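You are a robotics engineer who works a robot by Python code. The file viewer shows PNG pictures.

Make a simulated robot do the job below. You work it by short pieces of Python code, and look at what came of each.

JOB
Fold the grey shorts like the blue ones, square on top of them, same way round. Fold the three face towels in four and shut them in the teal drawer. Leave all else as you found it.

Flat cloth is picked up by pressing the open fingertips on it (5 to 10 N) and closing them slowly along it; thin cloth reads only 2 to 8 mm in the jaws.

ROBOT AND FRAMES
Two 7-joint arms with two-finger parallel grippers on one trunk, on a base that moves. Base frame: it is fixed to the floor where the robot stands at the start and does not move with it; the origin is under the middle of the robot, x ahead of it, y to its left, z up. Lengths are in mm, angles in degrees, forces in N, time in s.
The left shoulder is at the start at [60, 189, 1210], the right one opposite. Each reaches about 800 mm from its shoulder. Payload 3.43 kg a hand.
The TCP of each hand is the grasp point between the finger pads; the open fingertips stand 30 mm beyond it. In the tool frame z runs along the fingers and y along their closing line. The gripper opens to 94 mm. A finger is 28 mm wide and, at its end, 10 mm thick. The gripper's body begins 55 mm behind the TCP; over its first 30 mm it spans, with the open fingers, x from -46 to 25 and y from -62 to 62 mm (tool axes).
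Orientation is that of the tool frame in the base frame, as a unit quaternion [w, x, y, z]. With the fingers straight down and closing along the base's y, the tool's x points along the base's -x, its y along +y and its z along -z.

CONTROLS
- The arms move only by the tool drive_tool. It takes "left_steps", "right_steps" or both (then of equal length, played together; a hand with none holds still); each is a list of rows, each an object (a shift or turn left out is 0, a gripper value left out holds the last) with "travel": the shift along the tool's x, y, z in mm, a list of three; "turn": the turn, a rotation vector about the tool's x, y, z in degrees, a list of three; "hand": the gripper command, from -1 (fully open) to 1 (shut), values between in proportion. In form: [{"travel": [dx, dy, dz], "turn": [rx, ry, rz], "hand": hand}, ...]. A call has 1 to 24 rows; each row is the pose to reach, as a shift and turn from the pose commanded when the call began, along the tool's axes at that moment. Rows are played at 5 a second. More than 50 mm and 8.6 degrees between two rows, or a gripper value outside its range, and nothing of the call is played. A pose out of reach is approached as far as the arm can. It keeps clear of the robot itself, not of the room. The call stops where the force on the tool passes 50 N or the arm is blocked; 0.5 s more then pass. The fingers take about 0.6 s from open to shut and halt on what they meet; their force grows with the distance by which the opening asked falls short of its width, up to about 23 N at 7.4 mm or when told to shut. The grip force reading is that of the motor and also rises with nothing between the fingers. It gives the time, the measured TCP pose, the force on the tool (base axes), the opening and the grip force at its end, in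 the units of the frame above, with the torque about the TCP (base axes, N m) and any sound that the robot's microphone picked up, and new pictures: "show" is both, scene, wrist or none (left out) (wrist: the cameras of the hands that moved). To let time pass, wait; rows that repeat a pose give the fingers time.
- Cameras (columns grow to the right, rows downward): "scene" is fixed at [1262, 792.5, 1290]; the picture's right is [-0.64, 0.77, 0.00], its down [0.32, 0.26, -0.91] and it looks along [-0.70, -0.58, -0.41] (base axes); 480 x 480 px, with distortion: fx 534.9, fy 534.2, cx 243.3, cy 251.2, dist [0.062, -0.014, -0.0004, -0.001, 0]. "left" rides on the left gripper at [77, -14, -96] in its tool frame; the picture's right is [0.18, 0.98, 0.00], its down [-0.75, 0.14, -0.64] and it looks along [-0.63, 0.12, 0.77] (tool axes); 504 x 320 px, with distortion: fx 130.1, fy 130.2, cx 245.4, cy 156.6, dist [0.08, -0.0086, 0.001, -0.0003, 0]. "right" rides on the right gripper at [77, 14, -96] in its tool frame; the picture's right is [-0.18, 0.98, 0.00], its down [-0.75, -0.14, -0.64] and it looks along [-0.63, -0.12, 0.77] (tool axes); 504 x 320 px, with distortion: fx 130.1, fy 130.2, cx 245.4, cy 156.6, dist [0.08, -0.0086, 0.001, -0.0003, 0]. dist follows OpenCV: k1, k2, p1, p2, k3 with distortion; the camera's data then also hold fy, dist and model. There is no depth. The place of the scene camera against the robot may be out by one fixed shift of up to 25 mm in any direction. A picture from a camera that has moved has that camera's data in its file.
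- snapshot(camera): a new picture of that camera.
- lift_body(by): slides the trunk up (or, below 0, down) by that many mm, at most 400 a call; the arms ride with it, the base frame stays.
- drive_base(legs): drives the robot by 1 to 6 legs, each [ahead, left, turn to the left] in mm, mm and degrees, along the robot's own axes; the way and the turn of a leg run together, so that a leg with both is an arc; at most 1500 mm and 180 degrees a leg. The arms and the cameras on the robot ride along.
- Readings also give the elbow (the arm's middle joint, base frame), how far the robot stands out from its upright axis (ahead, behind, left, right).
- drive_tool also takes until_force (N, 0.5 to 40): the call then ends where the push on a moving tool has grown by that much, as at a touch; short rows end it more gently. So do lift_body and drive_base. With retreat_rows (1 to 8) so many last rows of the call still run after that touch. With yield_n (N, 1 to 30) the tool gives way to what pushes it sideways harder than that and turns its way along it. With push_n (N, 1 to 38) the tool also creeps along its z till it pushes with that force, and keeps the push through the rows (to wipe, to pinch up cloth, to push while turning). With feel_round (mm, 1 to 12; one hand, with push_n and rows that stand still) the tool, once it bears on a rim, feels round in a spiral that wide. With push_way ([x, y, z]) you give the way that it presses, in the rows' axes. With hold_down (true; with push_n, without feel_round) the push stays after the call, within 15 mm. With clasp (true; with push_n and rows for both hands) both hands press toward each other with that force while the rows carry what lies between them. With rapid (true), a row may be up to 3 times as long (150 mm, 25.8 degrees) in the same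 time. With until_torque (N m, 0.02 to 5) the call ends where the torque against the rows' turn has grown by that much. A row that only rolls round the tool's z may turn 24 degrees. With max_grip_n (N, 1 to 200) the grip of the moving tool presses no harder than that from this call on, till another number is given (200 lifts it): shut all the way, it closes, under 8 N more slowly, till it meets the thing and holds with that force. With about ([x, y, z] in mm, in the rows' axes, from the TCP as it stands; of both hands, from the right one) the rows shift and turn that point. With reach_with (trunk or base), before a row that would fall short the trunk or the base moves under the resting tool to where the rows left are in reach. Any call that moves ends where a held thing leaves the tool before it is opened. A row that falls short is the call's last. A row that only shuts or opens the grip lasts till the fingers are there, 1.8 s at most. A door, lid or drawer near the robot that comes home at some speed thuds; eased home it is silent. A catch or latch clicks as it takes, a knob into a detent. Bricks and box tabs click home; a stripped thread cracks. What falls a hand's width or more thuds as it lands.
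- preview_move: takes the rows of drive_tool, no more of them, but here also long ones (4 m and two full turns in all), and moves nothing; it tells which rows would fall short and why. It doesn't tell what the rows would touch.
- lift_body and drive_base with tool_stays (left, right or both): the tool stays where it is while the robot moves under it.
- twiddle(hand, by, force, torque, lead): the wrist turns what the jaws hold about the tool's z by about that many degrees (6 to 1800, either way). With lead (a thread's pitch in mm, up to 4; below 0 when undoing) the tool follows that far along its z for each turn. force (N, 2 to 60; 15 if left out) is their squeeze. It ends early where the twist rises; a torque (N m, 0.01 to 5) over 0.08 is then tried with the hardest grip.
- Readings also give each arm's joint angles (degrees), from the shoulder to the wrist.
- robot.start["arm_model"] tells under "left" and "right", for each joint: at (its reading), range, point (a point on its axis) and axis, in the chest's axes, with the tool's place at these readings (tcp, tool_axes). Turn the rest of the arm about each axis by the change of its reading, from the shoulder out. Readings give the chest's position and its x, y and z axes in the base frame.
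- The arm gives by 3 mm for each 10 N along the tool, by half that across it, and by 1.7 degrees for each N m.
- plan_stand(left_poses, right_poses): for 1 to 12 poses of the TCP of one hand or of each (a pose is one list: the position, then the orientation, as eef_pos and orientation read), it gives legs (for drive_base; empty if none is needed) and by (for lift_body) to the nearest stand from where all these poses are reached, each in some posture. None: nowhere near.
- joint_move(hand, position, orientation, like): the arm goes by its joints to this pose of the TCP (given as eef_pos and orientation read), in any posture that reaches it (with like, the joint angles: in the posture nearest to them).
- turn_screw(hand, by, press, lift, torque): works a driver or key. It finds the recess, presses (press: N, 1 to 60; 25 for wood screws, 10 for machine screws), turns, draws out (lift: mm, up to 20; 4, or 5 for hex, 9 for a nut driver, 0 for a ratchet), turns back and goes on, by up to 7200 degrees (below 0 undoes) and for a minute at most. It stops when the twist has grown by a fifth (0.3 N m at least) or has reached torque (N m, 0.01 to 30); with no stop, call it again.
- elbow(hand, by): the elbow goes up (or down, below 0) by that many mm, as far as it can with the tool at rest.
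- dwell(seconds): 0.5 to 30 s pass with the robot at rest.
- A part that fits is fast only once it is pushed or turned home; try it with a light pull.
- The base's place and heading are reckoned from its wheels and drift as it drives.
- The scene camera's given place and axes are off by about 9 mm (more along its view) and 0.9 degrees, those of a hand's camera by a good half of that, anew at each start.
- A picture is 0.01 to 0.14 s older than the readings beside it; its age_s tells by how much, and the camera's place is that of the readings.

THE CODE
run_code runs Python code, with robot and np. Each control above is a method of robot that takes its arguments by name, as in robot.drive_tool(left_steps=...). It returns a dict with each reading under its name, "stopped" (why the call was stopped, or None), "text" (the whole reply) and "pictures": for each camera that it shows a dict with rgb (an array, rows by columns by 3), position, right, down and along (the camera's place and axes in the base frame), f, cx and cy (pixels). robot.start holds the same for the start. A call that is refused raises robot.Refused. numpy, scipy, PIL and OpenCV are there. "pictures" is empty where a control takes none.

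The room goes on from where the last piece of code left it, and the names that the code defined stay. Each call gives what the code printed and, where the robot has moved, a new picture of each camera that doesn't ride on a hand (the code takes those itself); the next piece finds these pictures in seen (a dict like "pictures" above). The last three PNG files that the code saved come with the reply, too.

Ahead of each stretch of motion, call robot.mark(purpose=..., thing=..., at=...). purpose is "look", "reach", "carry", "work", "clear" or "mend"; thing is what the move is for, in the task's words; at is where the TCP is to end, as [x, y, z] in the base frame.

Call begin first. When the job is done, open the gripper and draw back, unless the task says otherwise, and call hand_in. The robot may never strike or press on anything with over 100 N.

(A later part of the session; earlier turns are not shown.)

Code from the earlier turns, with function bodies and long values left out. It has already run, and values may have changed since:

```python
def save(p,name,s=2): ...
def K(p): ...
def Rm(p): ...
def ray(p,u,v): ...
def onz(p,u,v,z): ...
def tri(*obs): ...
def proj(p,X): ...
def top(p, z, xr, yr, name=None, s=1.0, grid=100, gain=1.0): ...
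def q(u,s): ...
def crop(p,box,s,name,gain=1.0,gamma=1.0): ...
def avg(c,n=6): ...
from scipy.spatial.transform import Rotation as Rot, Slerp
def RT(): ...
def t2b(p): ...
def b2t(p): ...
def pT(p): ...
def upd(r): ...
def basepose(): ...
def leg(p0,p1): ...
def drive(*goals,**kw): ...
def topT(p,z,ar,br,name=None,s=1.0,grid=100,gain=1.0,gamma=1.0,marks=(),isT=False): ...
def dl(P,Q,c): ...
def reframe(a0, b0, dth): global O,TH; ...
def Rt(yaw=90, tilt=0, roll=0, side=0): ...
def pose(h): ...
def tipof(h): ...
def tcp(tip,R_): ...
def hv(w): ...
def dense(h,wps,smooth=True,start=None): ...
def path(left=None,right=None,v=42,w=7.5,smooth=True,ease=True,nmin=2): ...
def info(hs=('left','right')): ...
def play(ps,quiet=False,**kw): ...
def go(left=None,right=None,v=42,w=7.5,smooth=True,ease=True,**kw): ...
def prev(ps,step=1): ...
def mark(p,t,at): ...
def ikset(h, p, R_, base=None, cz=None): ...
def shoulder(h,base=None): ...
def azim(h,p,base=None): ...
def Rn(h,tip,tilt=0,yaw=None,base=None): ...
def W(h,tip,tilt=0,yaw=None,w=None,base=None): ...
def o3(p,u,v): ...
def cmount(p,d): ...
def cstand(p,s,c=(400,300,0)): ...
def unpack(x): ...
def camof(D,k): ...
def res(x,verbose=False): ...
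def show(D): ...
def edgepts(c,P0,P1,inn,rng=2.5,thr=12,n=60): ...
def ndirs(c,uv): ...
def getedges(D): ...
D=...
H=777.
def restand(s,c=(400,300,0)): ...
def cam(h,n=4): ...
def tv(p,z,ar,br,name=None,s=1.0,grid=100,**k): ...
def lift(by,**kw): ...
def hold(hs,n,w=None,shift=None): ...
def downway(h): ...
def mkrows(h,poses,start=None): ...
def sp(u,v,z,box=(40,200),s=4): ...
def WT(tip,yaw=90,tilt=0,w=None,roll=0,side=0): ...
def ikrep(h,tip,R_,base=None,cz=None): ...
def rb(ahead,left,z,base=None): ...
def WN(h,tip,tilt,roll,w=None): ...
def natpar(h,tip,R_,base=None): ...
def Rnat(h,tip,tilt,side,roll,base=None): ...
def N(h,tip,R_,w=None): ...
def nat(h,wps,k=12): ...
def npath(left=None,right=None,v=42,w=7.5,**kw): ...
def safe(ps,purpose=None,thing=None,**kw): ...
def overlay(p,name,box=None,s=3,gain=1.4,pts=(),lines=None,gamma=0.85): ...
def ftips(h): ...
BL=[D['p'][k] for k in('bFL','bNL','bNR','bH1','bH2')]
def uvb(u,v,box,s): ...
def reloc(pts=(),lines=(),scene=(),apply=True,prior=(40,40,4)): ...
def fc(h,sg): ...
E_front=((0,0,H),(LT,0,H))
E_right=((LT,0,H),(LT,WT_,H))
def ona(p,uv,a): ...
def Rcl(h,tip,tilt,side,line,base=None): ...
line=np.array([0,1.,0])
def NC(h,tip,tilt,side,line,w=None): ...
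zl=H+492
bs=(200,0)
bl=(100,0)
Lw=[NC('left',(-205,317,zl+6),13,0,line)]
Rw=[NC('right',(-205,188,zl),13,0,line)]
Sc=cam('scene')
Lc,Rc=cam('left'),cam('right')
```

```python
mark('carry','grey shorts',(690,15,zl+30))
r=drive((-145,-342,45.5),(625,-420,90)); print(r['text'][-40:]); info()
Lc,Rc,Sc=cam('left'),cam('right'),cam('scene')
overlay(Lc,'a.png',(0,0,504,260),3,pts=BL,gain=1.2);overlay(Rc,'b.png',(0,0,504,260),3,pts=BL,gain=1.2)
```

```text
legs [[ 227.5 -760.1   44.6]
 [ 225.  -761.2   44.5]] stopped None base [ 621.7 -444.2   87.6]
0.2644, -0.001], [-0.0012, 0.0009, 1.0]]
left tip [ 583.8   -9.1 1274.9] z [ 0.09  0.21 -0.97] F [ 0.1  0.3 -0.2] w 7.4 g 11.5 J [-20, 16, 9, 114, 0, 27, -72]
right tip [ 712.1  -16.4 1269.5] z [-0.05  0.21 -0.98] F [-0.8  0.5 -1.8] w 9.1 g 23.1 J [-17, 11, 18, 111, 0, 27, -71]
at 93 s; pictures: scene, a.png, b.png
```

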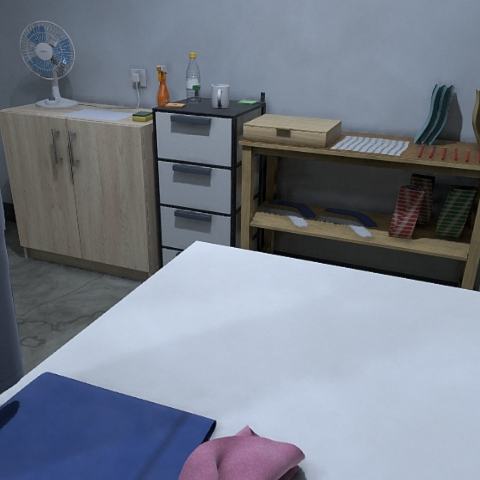

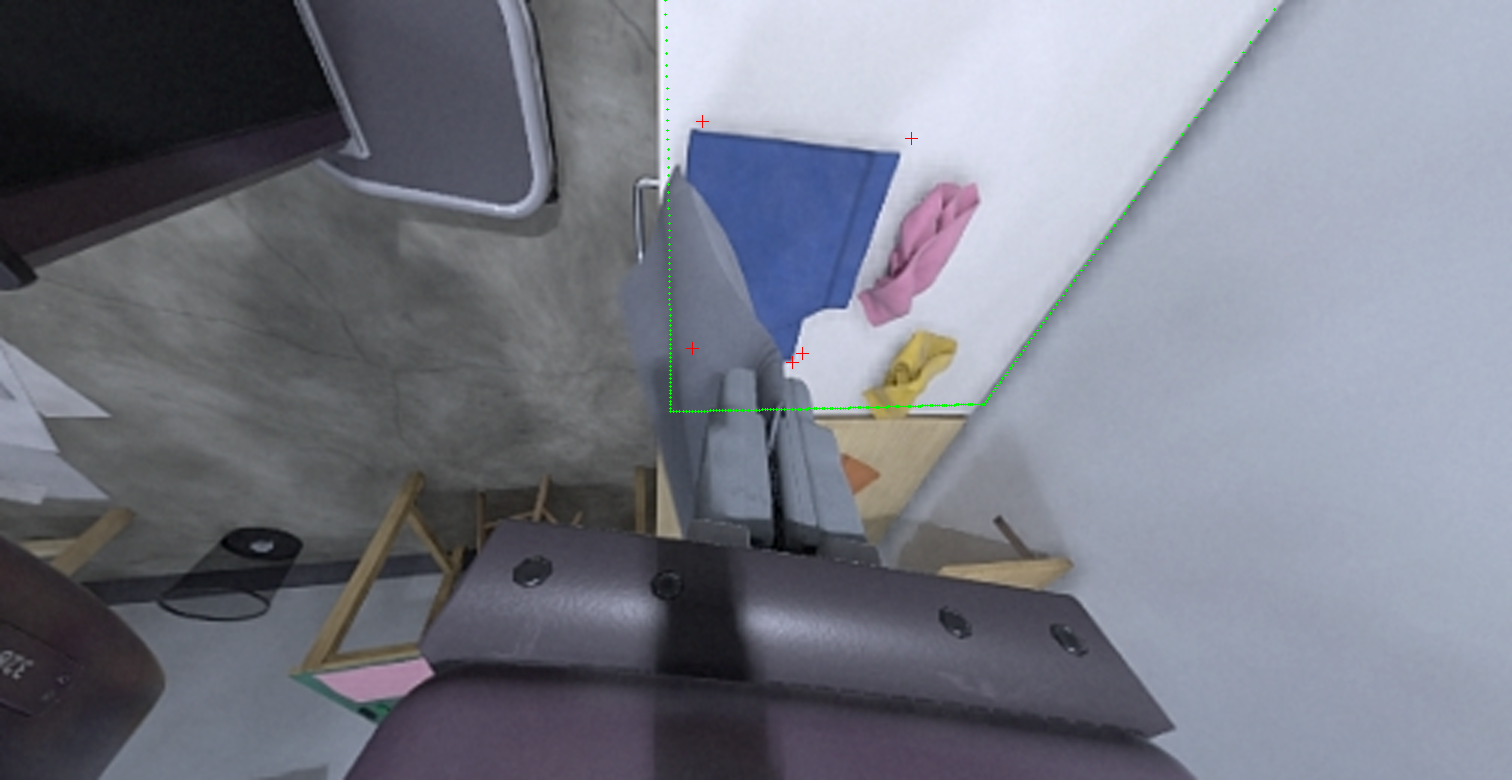

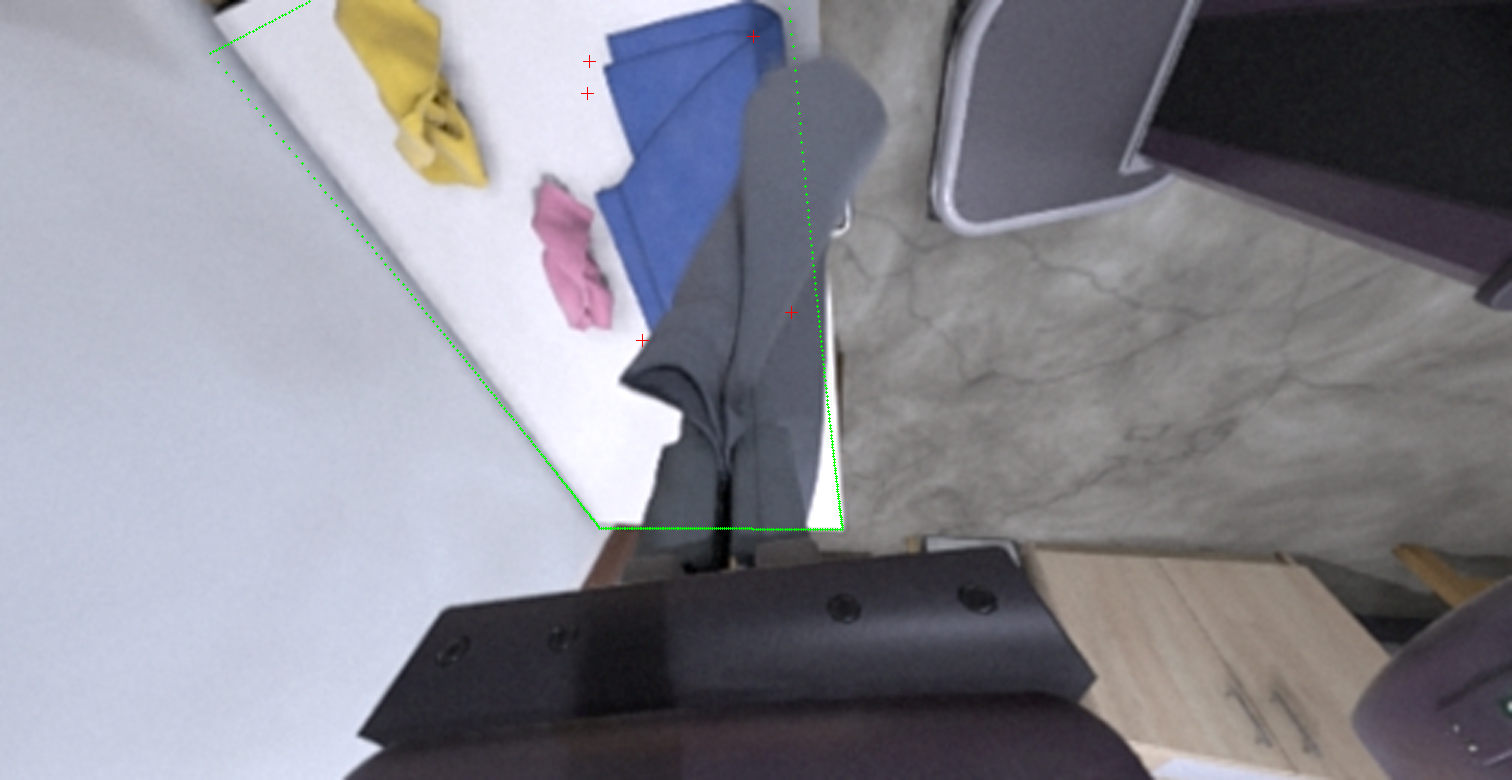

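```python
z0=(0,0); P=D['p']; P['bFR']=np.array([738.,304,788])
s_,c_=reloc(pts=[(Lc,uvb(692,129,z0,3),P['bNL']),(Lc,uvb(901,152,z0,3),P['bFL']),(Lc,uvb(849,308,z0,3),P['bFR']),(Rc,uvb(607,35,z0,3),P['bH2']),(Rc,uvb(603,67,z0,3),P['bH1']),(Rc,uvb(595,194,z0,3),P['bFR'])],
  lines=[(Lc,np.array([uvb(658,20,z0,3),uvb(658,160,z0,3),uvb(657,520,z0,3)]),*E_front),(Lc,np.array([uvb(830,415,z0,3),uvb(960,414,z0,3)]),*E_right),(Rc,np.array([uvb(818,20,z0,3),uvb(841,500,z0,3)]),*E_front)])
Lc,Rc=cstand(Lc,s_,c_),cstand(Rc,s_,c_)
info()
print('bFR',tri((Lc,*uvb(849,308,z0,3)),(Rc,*uvb(595,194,z0,3))))
print('hem inner',onz(Lc,*uvb(679,166,z0,3),835))
tv(Rc,H+10,(450,1000),(-100,450),'a.png',1.8,50,marks=BL)
```

```text
reloc [ 8.15 15.58  1.78] rms 1.18 max 2.8
base [ 629.8 -428.7   89.4]
left tip [ 578.4    5.1 1274.9] z [ 0.08  0.21 -0.97] F [ 0.1  0.3 -0.2] w 7.4 g 11.5 J [-20, 16, 9, 114, 0, 27, -72]
right tip [ 706.9    1.8 1269.5] z [-0.06  0.21 -0.98] F [-0.8  0.4 -1.8] w 9.1 g 23.1 J [-17, 11, 18, 111, 0, 27, -71]
bFR (array([733.6, 300.6, 792.3]), [8.5, 8.5])
hem inner [581.68310341  21.95618749 835.        ]
at 93 s; pictures: a.png
```

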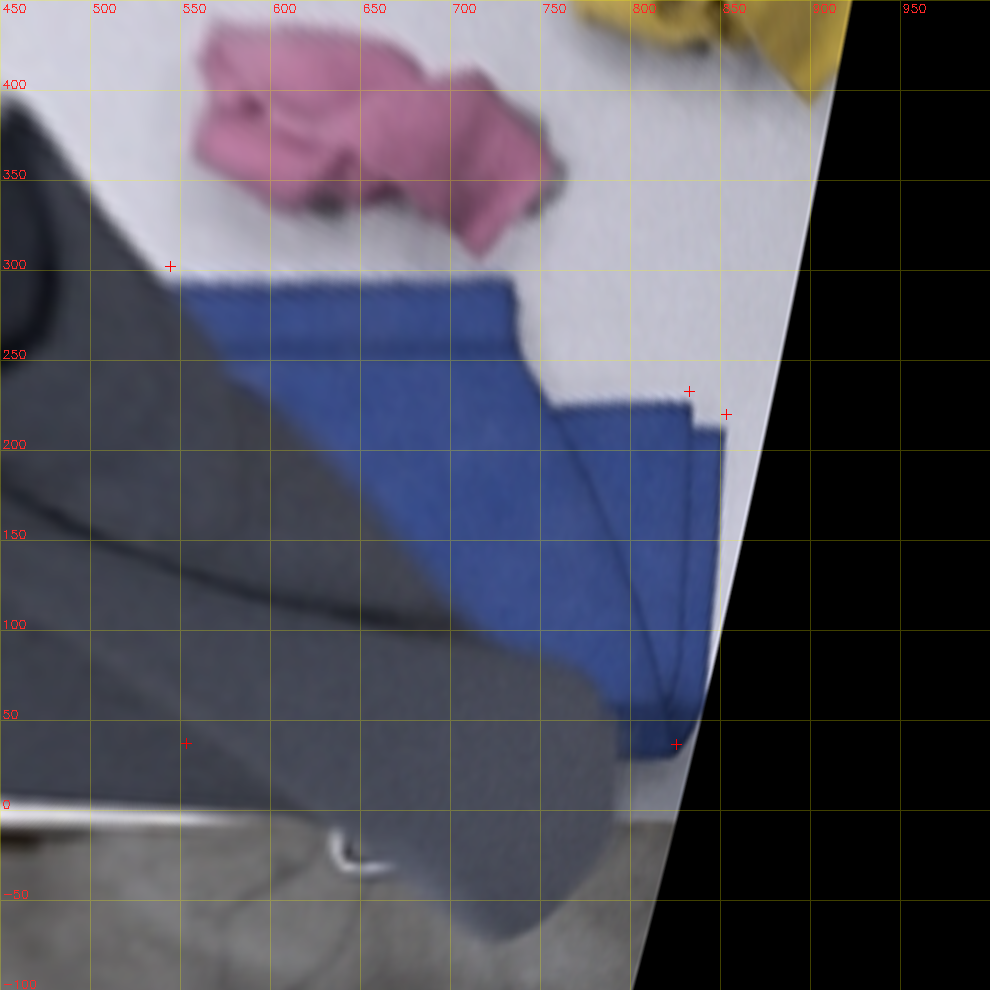

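```python
mark('carry','grey shorts',(692,220,zl+30))
r=drive((624,-214,90)); info()
Lc,Rc,Sc=cam('left'),cam('right'),cam('scene');Sc=cam('scene')
overlay(Lc,'a.png',(130,0,370,180),4,pts=BL,gain=1.2);overlay(Rc,'b.png',(130,0,370,180),4,pts=BL,gain=1.2);overlay(Sc,'c.png',(0,0,300,480),2.2,pts=ftips('left'),gain=1.5)
```

```text
legs [[214.6   7.    0.6]] stopped None base [ 622.4 -216.    90.3]
left tip [ 567.2  225.2 1273.6] z [ 0.07  0.21 -0.97] F [ 0.2  0.5 -0.6] w 7.4 g 11.6 J [-20, 17, 9, 114, 0, 27, -72]
right tip [ 695.9  223.7 1268.1] z [-0.06  0.21 -0.98] F [-1.   0.1 -1.7] w 9.1 g 22.9 J [-17, 11, 18, 111, 0, 27, -72]
at 96 s; pictures: scene, a.png, b.png, c.png
```

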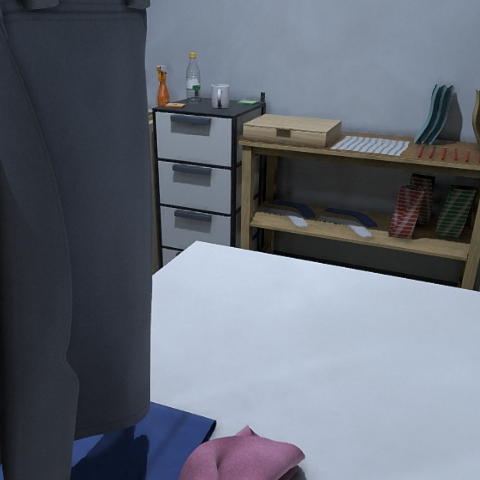

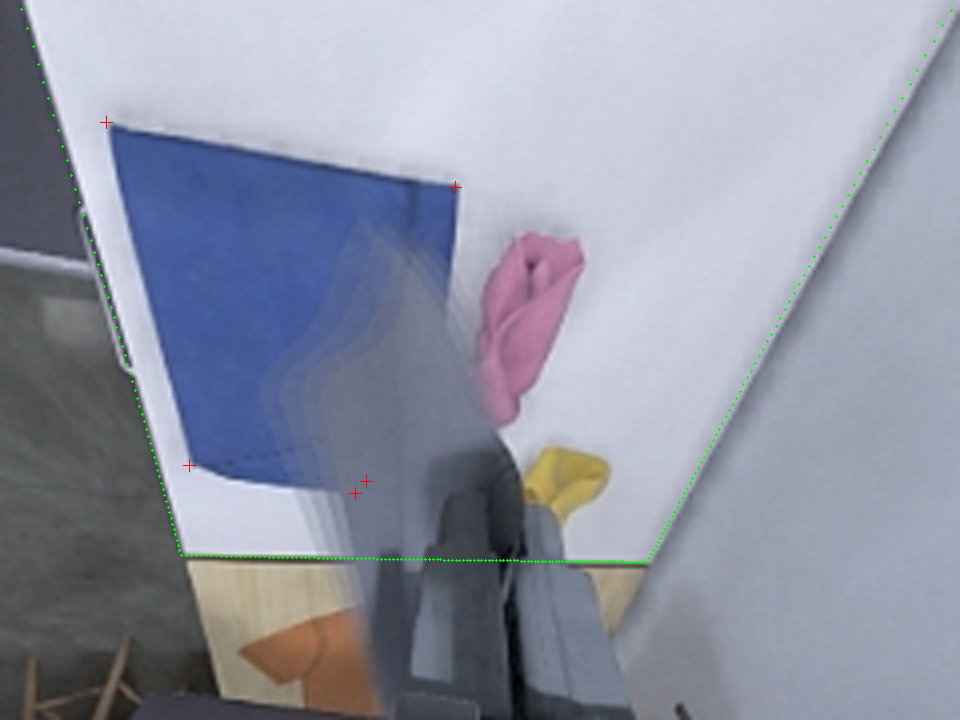

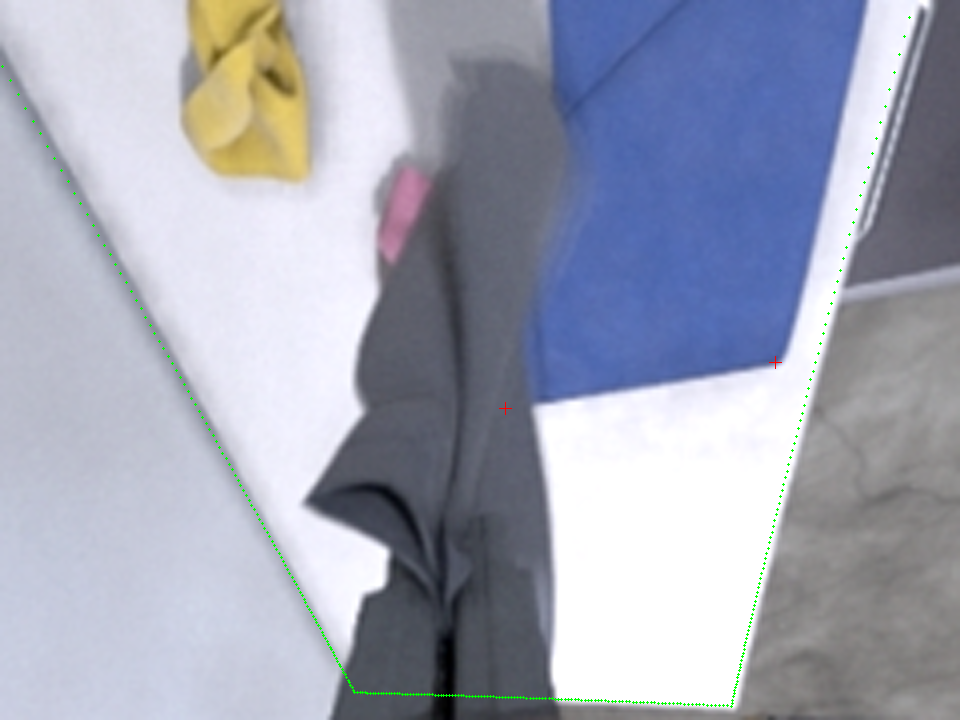

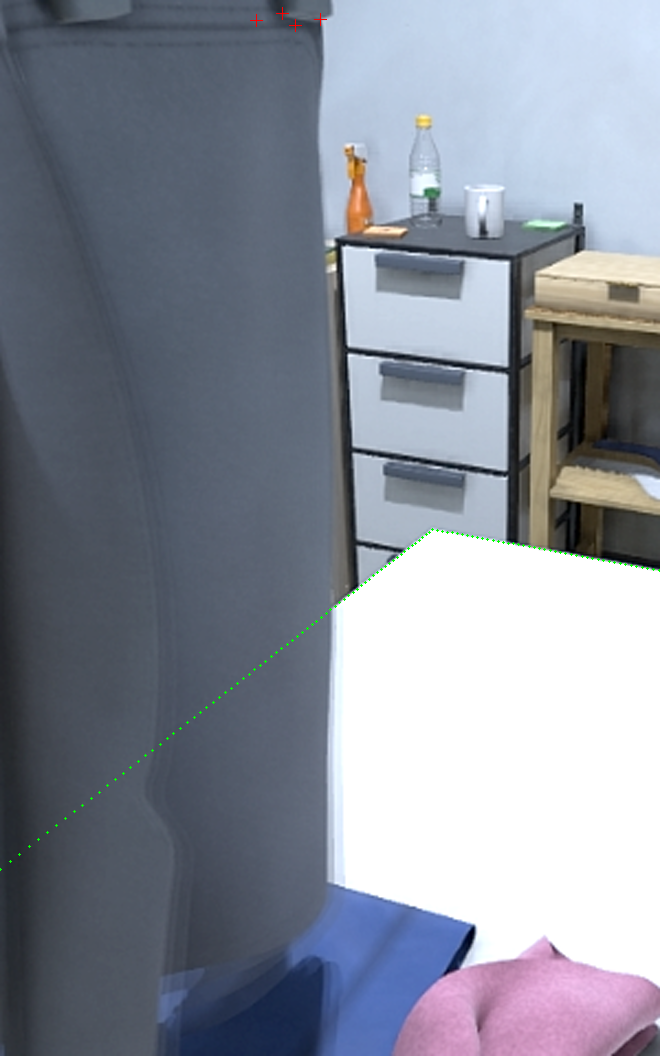

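```python
lineA=np.array([-1,0,0.]); ZB=791.
def pair(b,h,tilt,aL=568.,sep=129.,db=0,w=None):
    return NC('left',(aL,b,ZB+h+5),tilt,0,lineA,w),NC('right',(aL+sep,b+db,ZB+h),tilt,0,lineA,w)
def pairs(*l):
    x=[pair(*a) for a in l]; return [a[0] for a in x],[a[1] for a in x]
Lw,Rw=pairs((240,455,14),(232,430,17),(175,402,22),(100,345,24))
safe(npath(Lw,Rw,v=16,w=4),'work','grey shorts')
Lc,Rc,Sc=cam('left',2),cam('right',2),cam('scene',2)
overlay(Lc,'a.png',(130,0,370,180),4,pts=BL,gain=1.4);overlay(Rc,'b.png',(130,0,370,180),4,pts=BL,gain=1.4);overlay(Sc,'c.png',(0,100,300,480),2.6,pts=ftips('left'),gain=1.7)
```

```text
rows 15 t 102.5 stopped None ["left joints allow a turn about the tool's z of: [100.0, -230.0]", "right joints allow a turn about the tool's z of: [240.0, -100.0]"] chest z 1403.1
left tip [ 568.2   98.1 1141.6] z [ 0.19  0.36 -0.91] F [ 3.4  0.6 -0.4] w 7.4 g 11.8 J [-29, 17, 33, 137, 1, -32, -65]
right tip [ 697.    97.6 1136.2] z [-0.17  0.37 -0.91] F [-4.6 -0.2 -1. ] w 9.1 g 22.5 J [-25, 7, 48, 130, 1, -29, -68]
at 103 s; pictures: scene, a.png, b.png, c.png
```

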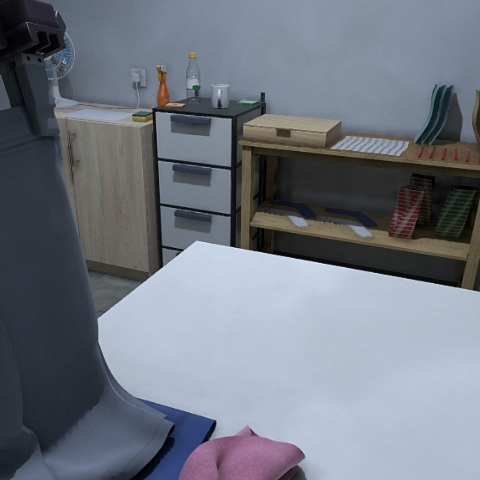

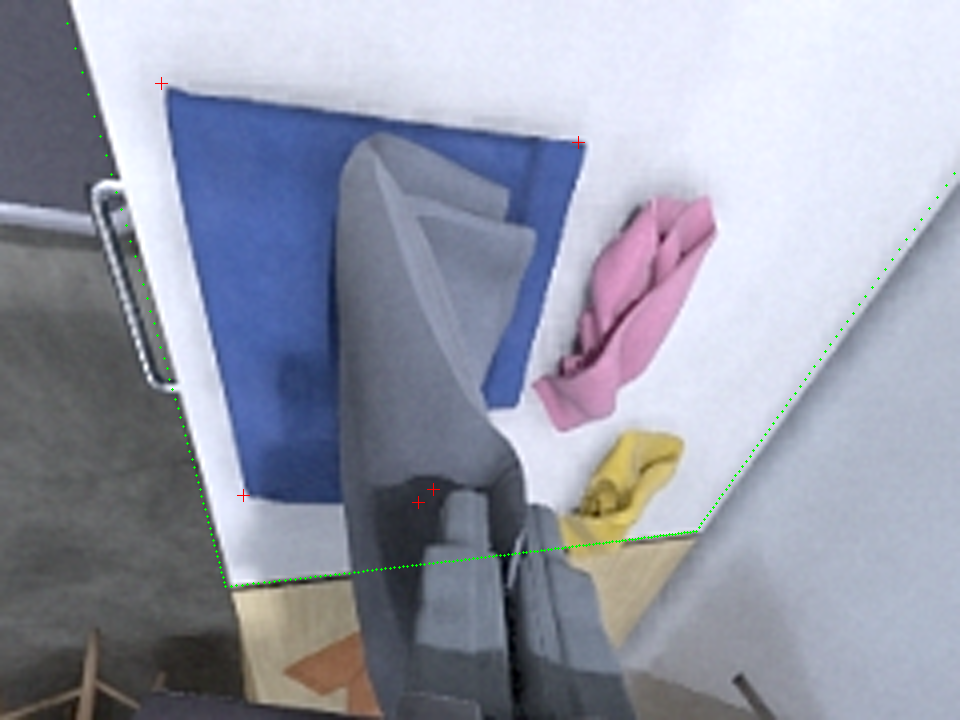

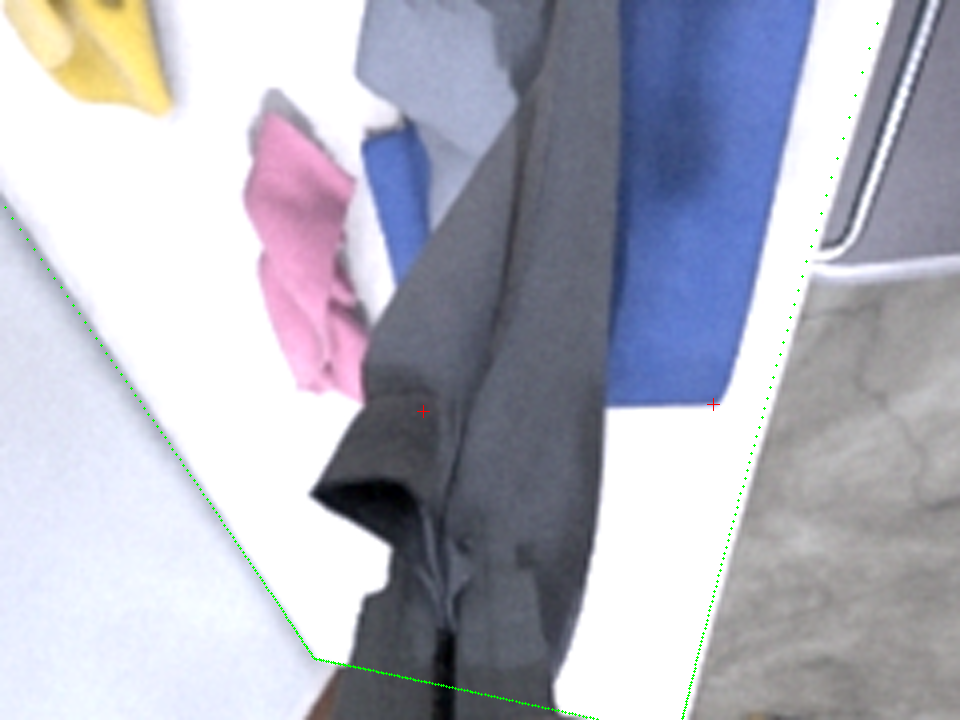

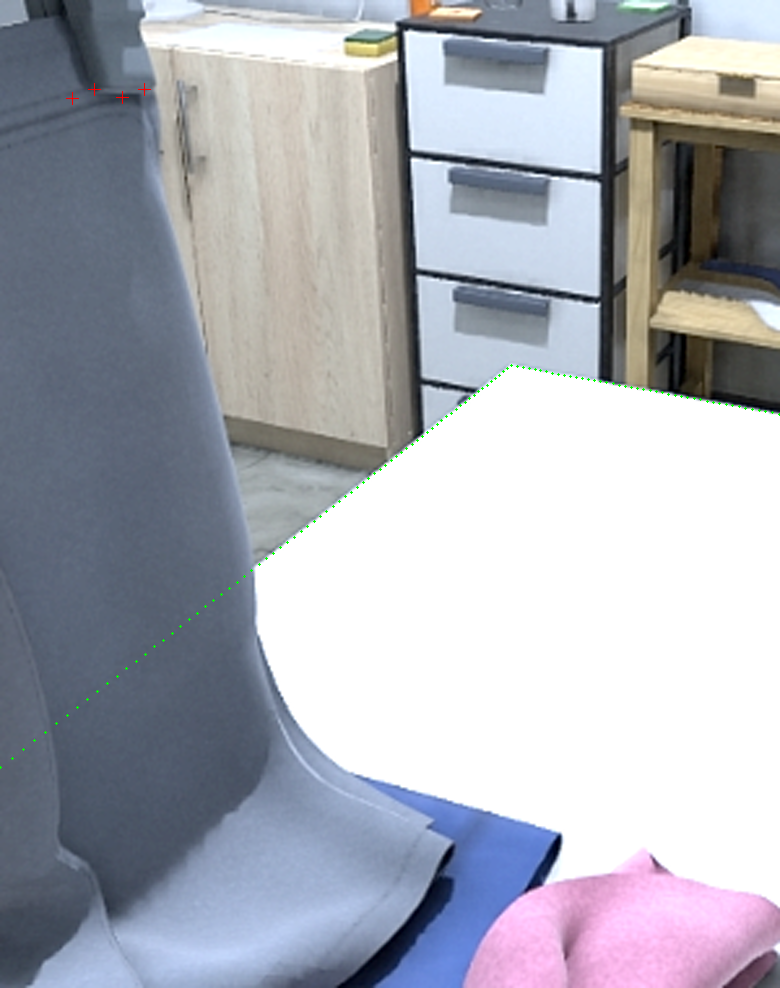

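```python
overlay(Rc,'a.png',(120,0,380,140),5,pts=BL,gain=1.6);overlay(Lc,'b.png',(0,0,504,260),2,pts=BL,gain=1.4)
tv(Rc,H+16,(500,900),(0,400),'c.png',2,50,marks=BL,gain=1.4)
bl=(130,0)
for u,v in((510,190),(537,233),(485,390)): print(onz(Lc,*uvb(u,v,bl,4),797).round(0))
```

```text
[571. 251. 797.]
[593. 280. 797.]
[714. 265. 797.]
at 103 s; pictures: a.png, b.png, c.png
```

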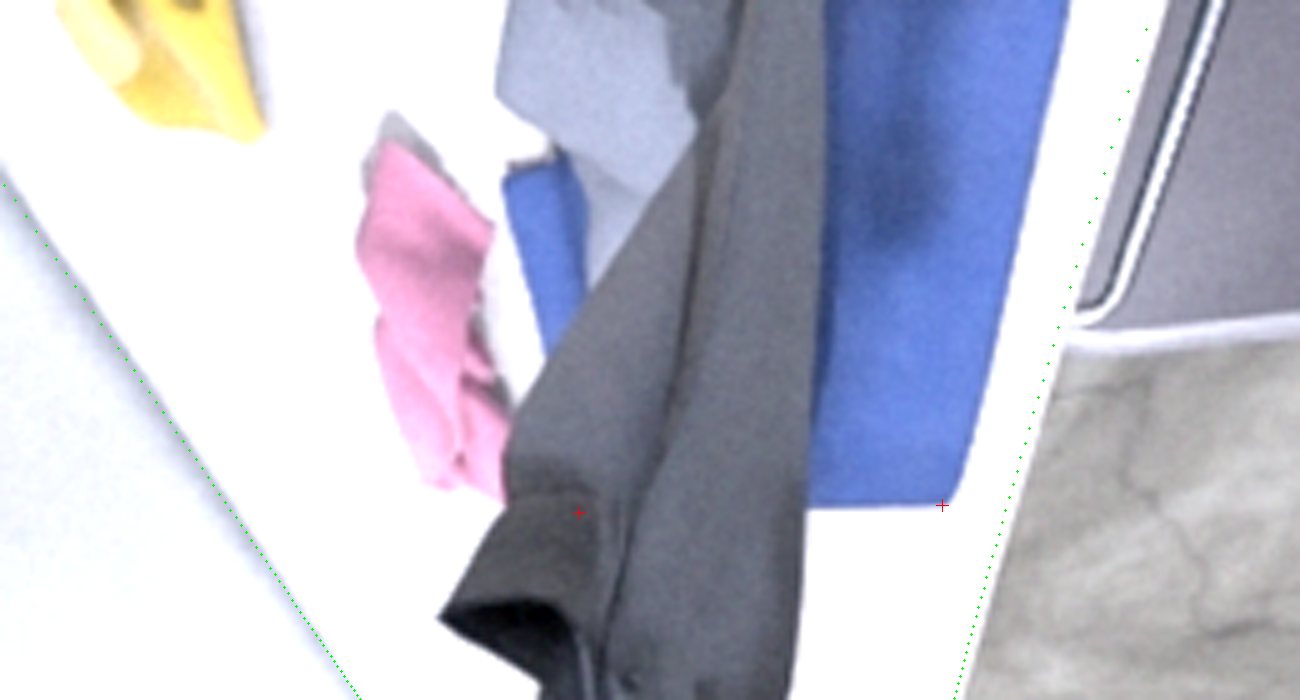

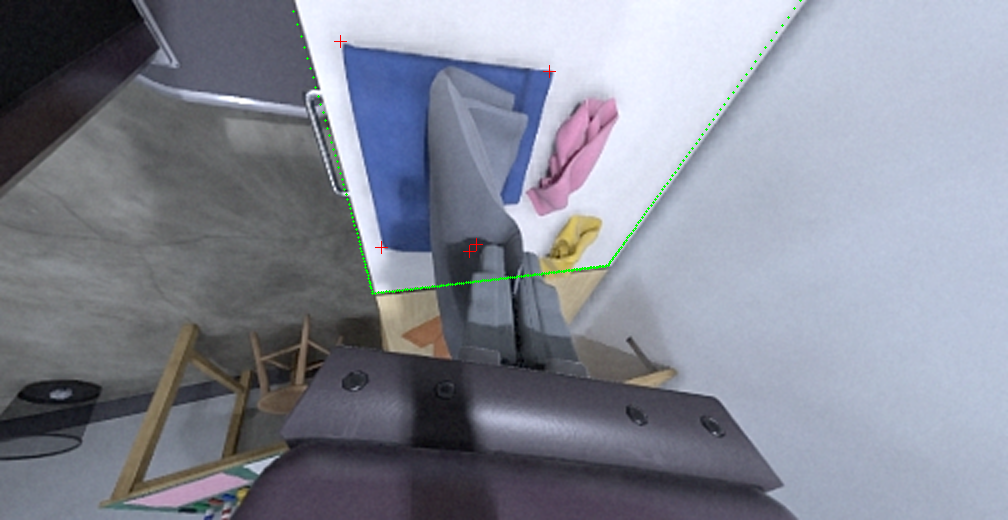

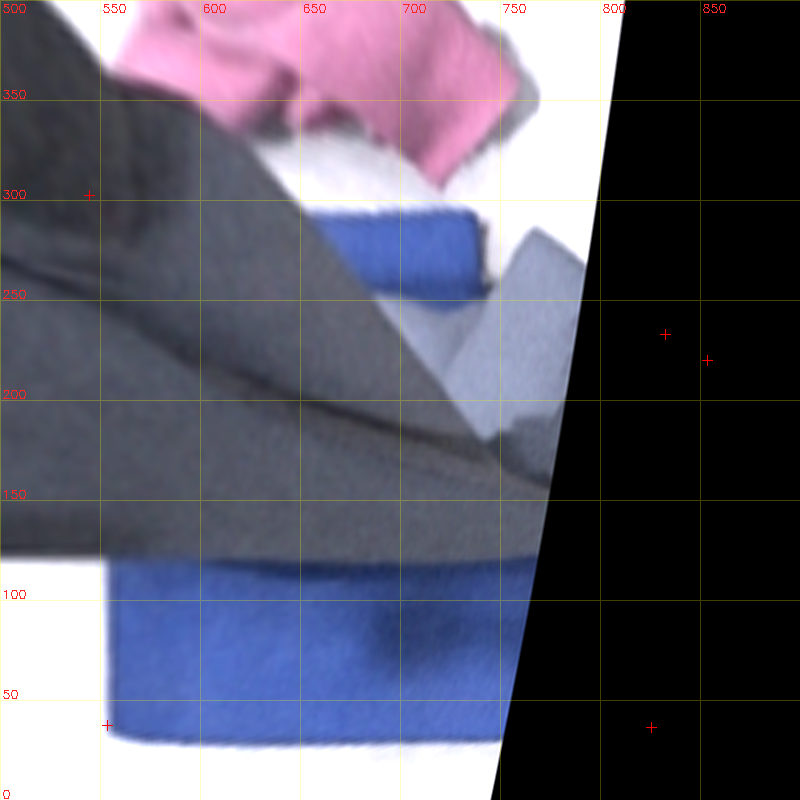

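```python
Lw,Rw=pairs((175,405,26),(228,440,28),(240,478,28))
safe(npath(Lw,Rw,v=24,w=4),'mend','grey shorts')
for i in range(3): Sc=cam('scene',4)
Lc,Rc,Sc=cam('left',2),cam('right',2),cam('scene',2)
overlay(Lc,'a.png',(130,0,370,180),4,pts=BL,gain=1.4);overlay(Rc,'b.png',(130,0,370,180),4,pts=BL,gain=1.4);overlay(Sc,'c.png',(0,0,300,480),2,pts=ftips('left'),gain=1.7)
```

```text
rows 10 t 105.9 stopped None ["left joints allow a turn about the tool's z of: [100.0, -260.0]", "right joints allow a turn about the tool's z of: [260.0, -120.0]"] chest z 1403.6
left tip [ 566.2  239.6 1274. ] z [ 0.16  0.44 -0.88] F [ 2.3  0.1 -0.6] w 7.4 g 11.5 J [-18, 12, 12, 123, 6, 5, -79]
right tip [ 696.   239.7 1269.3] z [-0.13  0.45 -0.88] F [-3.7 -0.5 -1.2] w 9.1 g 22.8 J [-16, 16, 5, 129, -2, 2, -73]
at 107 s; pictures: scene, a.png, b.png, c.png
```

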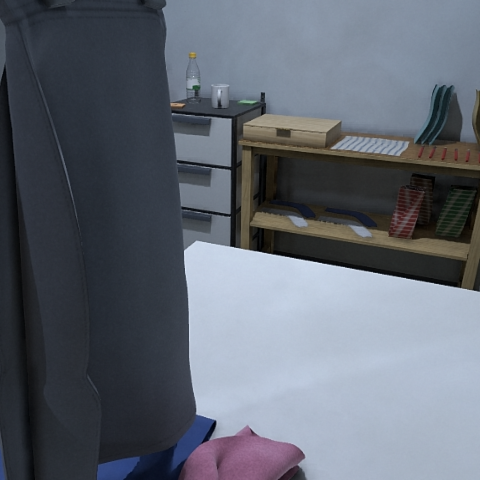

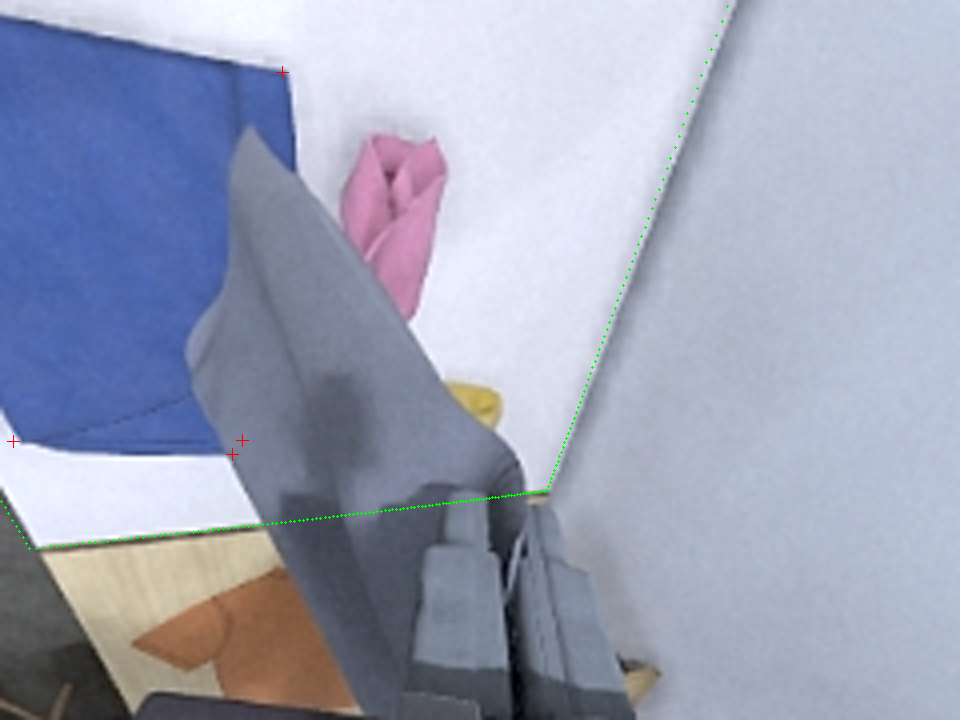

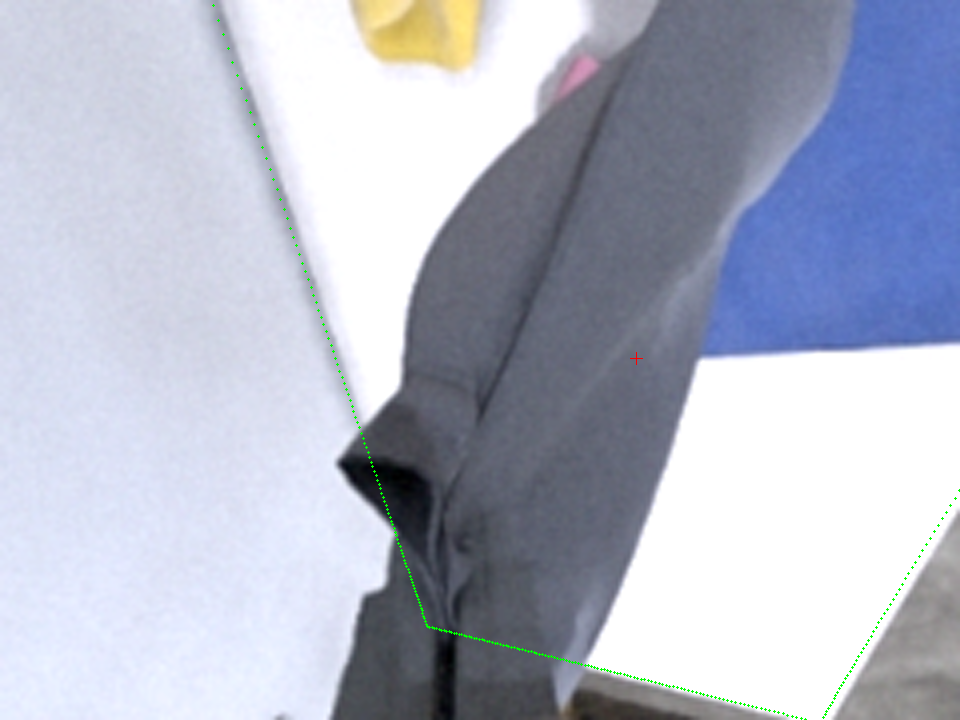

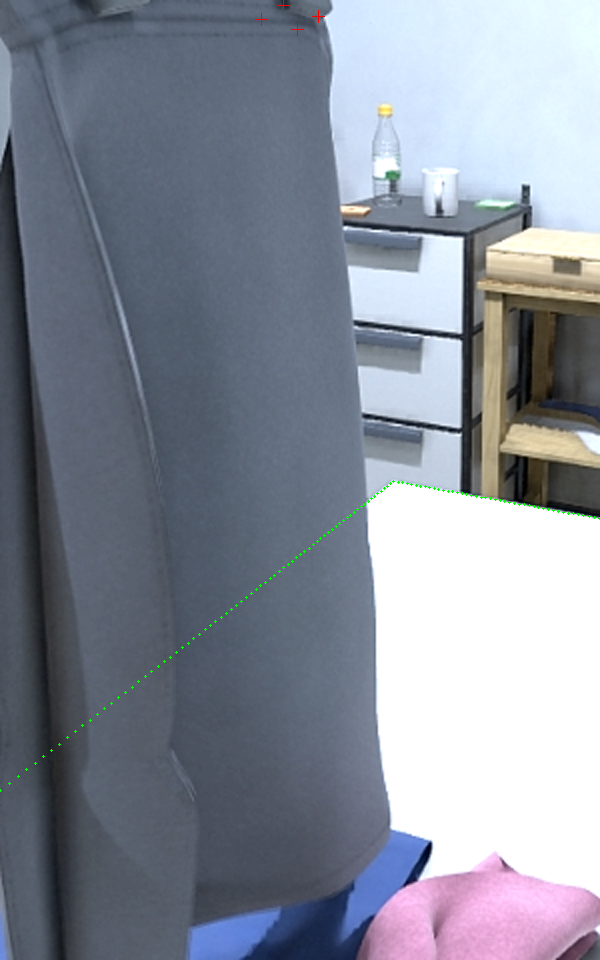

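```python
def pair(b,h,tilt,side=0,aL=568.,sep=127.,db=0,w=None):
    return NC('left',(aL,b,ZB+h+5),tilt,side,lineA,w),NC('right',(aL+sep,b+db,ZB+h),tilt,-side*0.8,lineA,w)
Lw,Rw=pairs((232,476,42,2),(222,472,62,8))
safe(npath(Lw,Rw,v=24,w=6),'mend','grey shorts')
for i in range(3): Sc=cam('scene',4)
Lc,Rc,Sc=cam('left',2),cam('right',2),cam('scene',2)
overlay(Lc,'a.png',(0,0,504,240),2,pts=BL,gain=1.4);overlay(Rc,'b.png',(0,0,504,240),2,pts=BL,gain=1.4);overlay(Sc,'c.png',(0,0,300,480),2,pts=ftips('left'),gain=1.7)
```

```text
rows 7 t 112.4 stopped None ["left joints allow a turn about the tool's z of: [90.0, -260.0]", "right joints allow a turn about the tool's z of: [260.0, -90.0]"] chest z 1401.3
left tip [ 568.1  224.2 1267.8] z [ 0.16  0.87 -0.46] F [ 0.2  0.3 -0.9] w 7.3 g 11.6 J [-29, 12, 32, 137, 19, -63, -85]
right tip [ 695.4  222.2 1262.9] z [-0.15  0.87 -0.47] F [-2.3 -0.8 -1.7] w 9.0 g 22.7 J [-26, 9, 37, 136, 16, -64, -85]
at 114 s; pictures: scene, a.png, b.png, c.png
```

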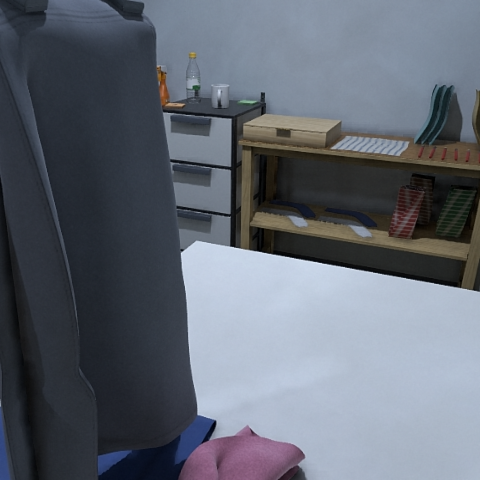

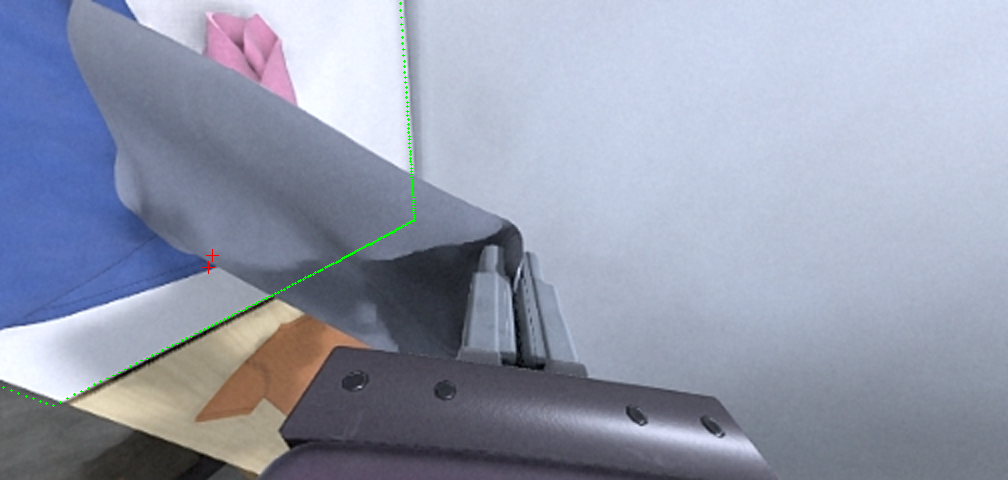

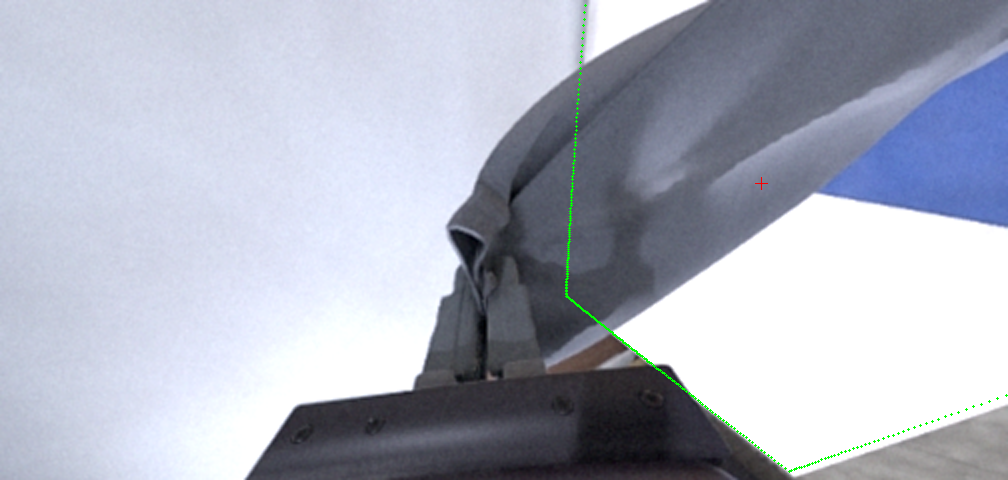

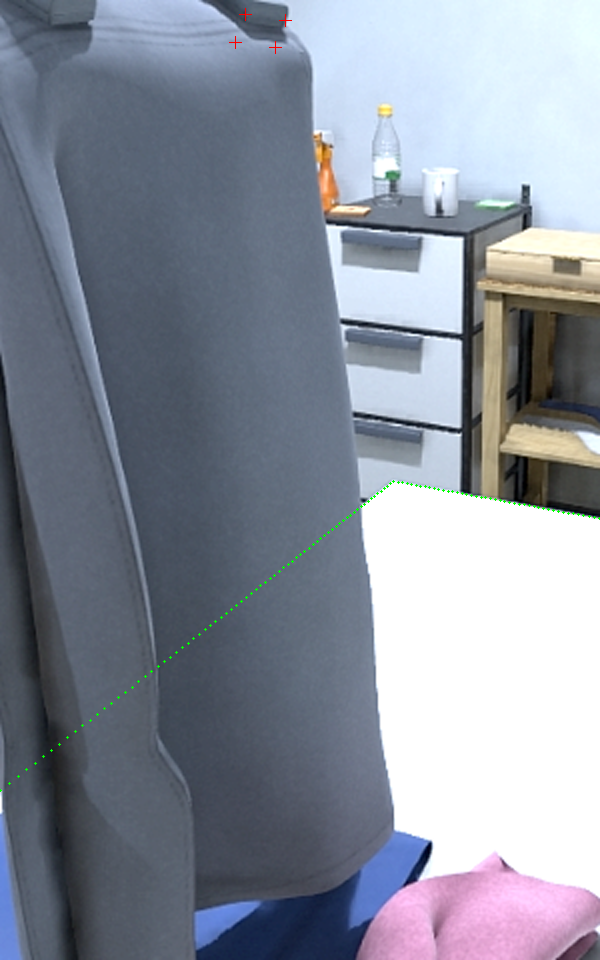

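```python
def pair(b,h,tilt,yaw=0,tw=0,side=0,ac=631.5,sep=127.,w=None):
    u=Rot.from_euler('z',yaw,degrees=True).apply([1,0,0]); u2=Rot.from_euler('z',yaw+tw,degrees=True).apply([1,0,0]); c=np.array([ac,b,ZB+h])
    return NC('left',c-u*sep/2+[0,0,5],tilt,side,-u,w),NC('right',c+u*sep/2,tilt,-side*0.8,-u2,w)
Lw,Rw=pairs((228,476,42,-8,-4,2),(228,478,20,-28,-15,0,631.5,125))
safe(npath(Lw,Rw,v=24,w=5),'mend','grey shorts')
for i in range(4): Sc=cam('scene',4)
Lc,Rc,Sc=cam('left',2),cam('right',2),cam('scene',2)
overlay(Lc,'a.png',(100,0,400,200),3,pts=BL,gain=1.4);overlay(Rc,'b.png',(100,0,400,200),3,pts=BL,gain=1.4);overlay(Sc,'c.png',(0,0,300,480),2,pts=ftips('left'),gain=1.7)
```

```text
left hand would fall short: row 10, 11, 12, 13, 14, 15 (row 10: the arm can't take that pose from this posture; short by 3.0 mm and 2.0 degrees; another posture of the arm reaches the last pose; with reach_with the robot looks for a place from which the rows are in reach)
Traceback (most recent call last):
  File "code53", line 6, in <module>
    safe(npath(Lw,Rw,v=24,w=5),'mend','grey shorts')
    ~~~~^^^^^^^^^^^^^^^^^^^^^^^^^^^^^^^^^^^^^^^^^^^^
  File "code33", line 32, in safe
    if 'every row is in reach' not in t: print(t); raise RuntimeError('not in reach')
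                                                   ^^^^^^^^^^^^^^^^^^^^^^^^^^^^^^^^^^
RuntimeError: not in reach
at 115 s; pictures: scene
```

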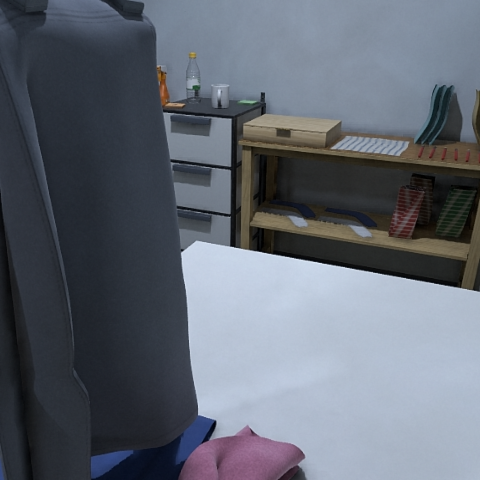

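```python
def test(ps):
    args={}
    for h,x in ps.items():
        ii=np.unique(np.linspace(0,len(x)-1,min(len(x),24)).round().astype(int)); args[h+'_steps']=mkrows(h,[x[i] for i in ii])
    return robot.preview_move(**args)['text'][:230]
for wp in ([(228,476,45,0,0,0),(228,478,14,0,0,0),(228,478,14,-28,-15,0,631.5,125)],
           [(228,476,45,0,0,0),(228,478,14,-14,-7,0),(228,478,14,-28,0,0,631.5,125)],
           [(228,476,45,-8,0,0),(228,478,14,-28,-12,0,631.5,125)],
           [(228,476,45,-8,0,0),(228,478,14,-20,-12,0,631.5,125)],
           [(228,476,50,-28,-12,5,631.5,125)]):
    Lw,Rw=pairs(*wp); ps=npath(Lw,Rw,v=24,w=5); print(len(ps['left']),test(ps))
```

```text
20 every row is in reach
16 every row is in reach
16 every row is in reach
14 every row is in reach
9 every row is in reach
at 115 s; pictures: scene
```

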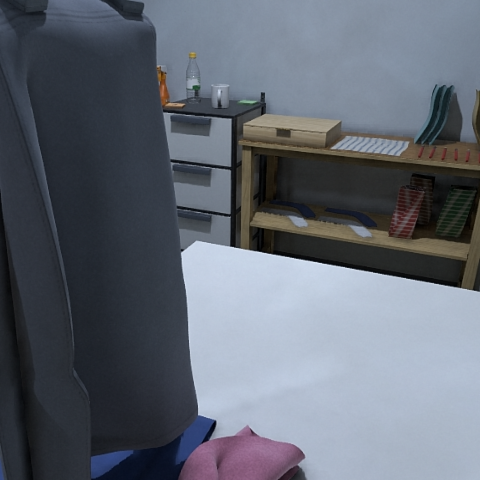

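```python
Lw,Rw=pairs((228,476,45,-8,0,0),(228,478,20,-28,-15,0,631.5,125))
safe(npath(Lw,Rw,v=24,w=5),'mend','grey shorts')
for i in range(4): Sc=cam('scene',4)
Lc,Rc,Sc=cam('left',2),cam('right',2),cam('scene',2)
overlay(Lc,'a.png',(100,0,400,200),3,pts=BL,gain=1.4);overlay(Rc,'b.png',(100,0,400,200),3,pts=BL,gain=1.4);overlay(Sc,'c.png',(0,0,300,480),2,pts=ftips('left'),gain=1.7)
```

```text
rows 15 t 118.3 stopped None ["left joints allow a turn about the tool's z of: [70.0, -270.0]", "right joints allow a turn about the tool's z of: [200.0, -140.0]"] chest z 1401.3
left tip [ 576.7  256.9 1274. ] z [ 0.11  0.32 -0.94] F [ 0.2 -0.2 -0.4] w 7.3 g 11.4 J [-19, 19, 7, 114, 0, 20, -98]
right tip [ 687.4  197.9 1269.5] z [-0.12  0.32 -0.94] F [-1.  -0.1 -2.1] w 9.0 g 22.0 J [-19, 8, 13, 125, 1, 14, -30]
at 120 s; pictures: scene, a.png, b.png, c.png
```

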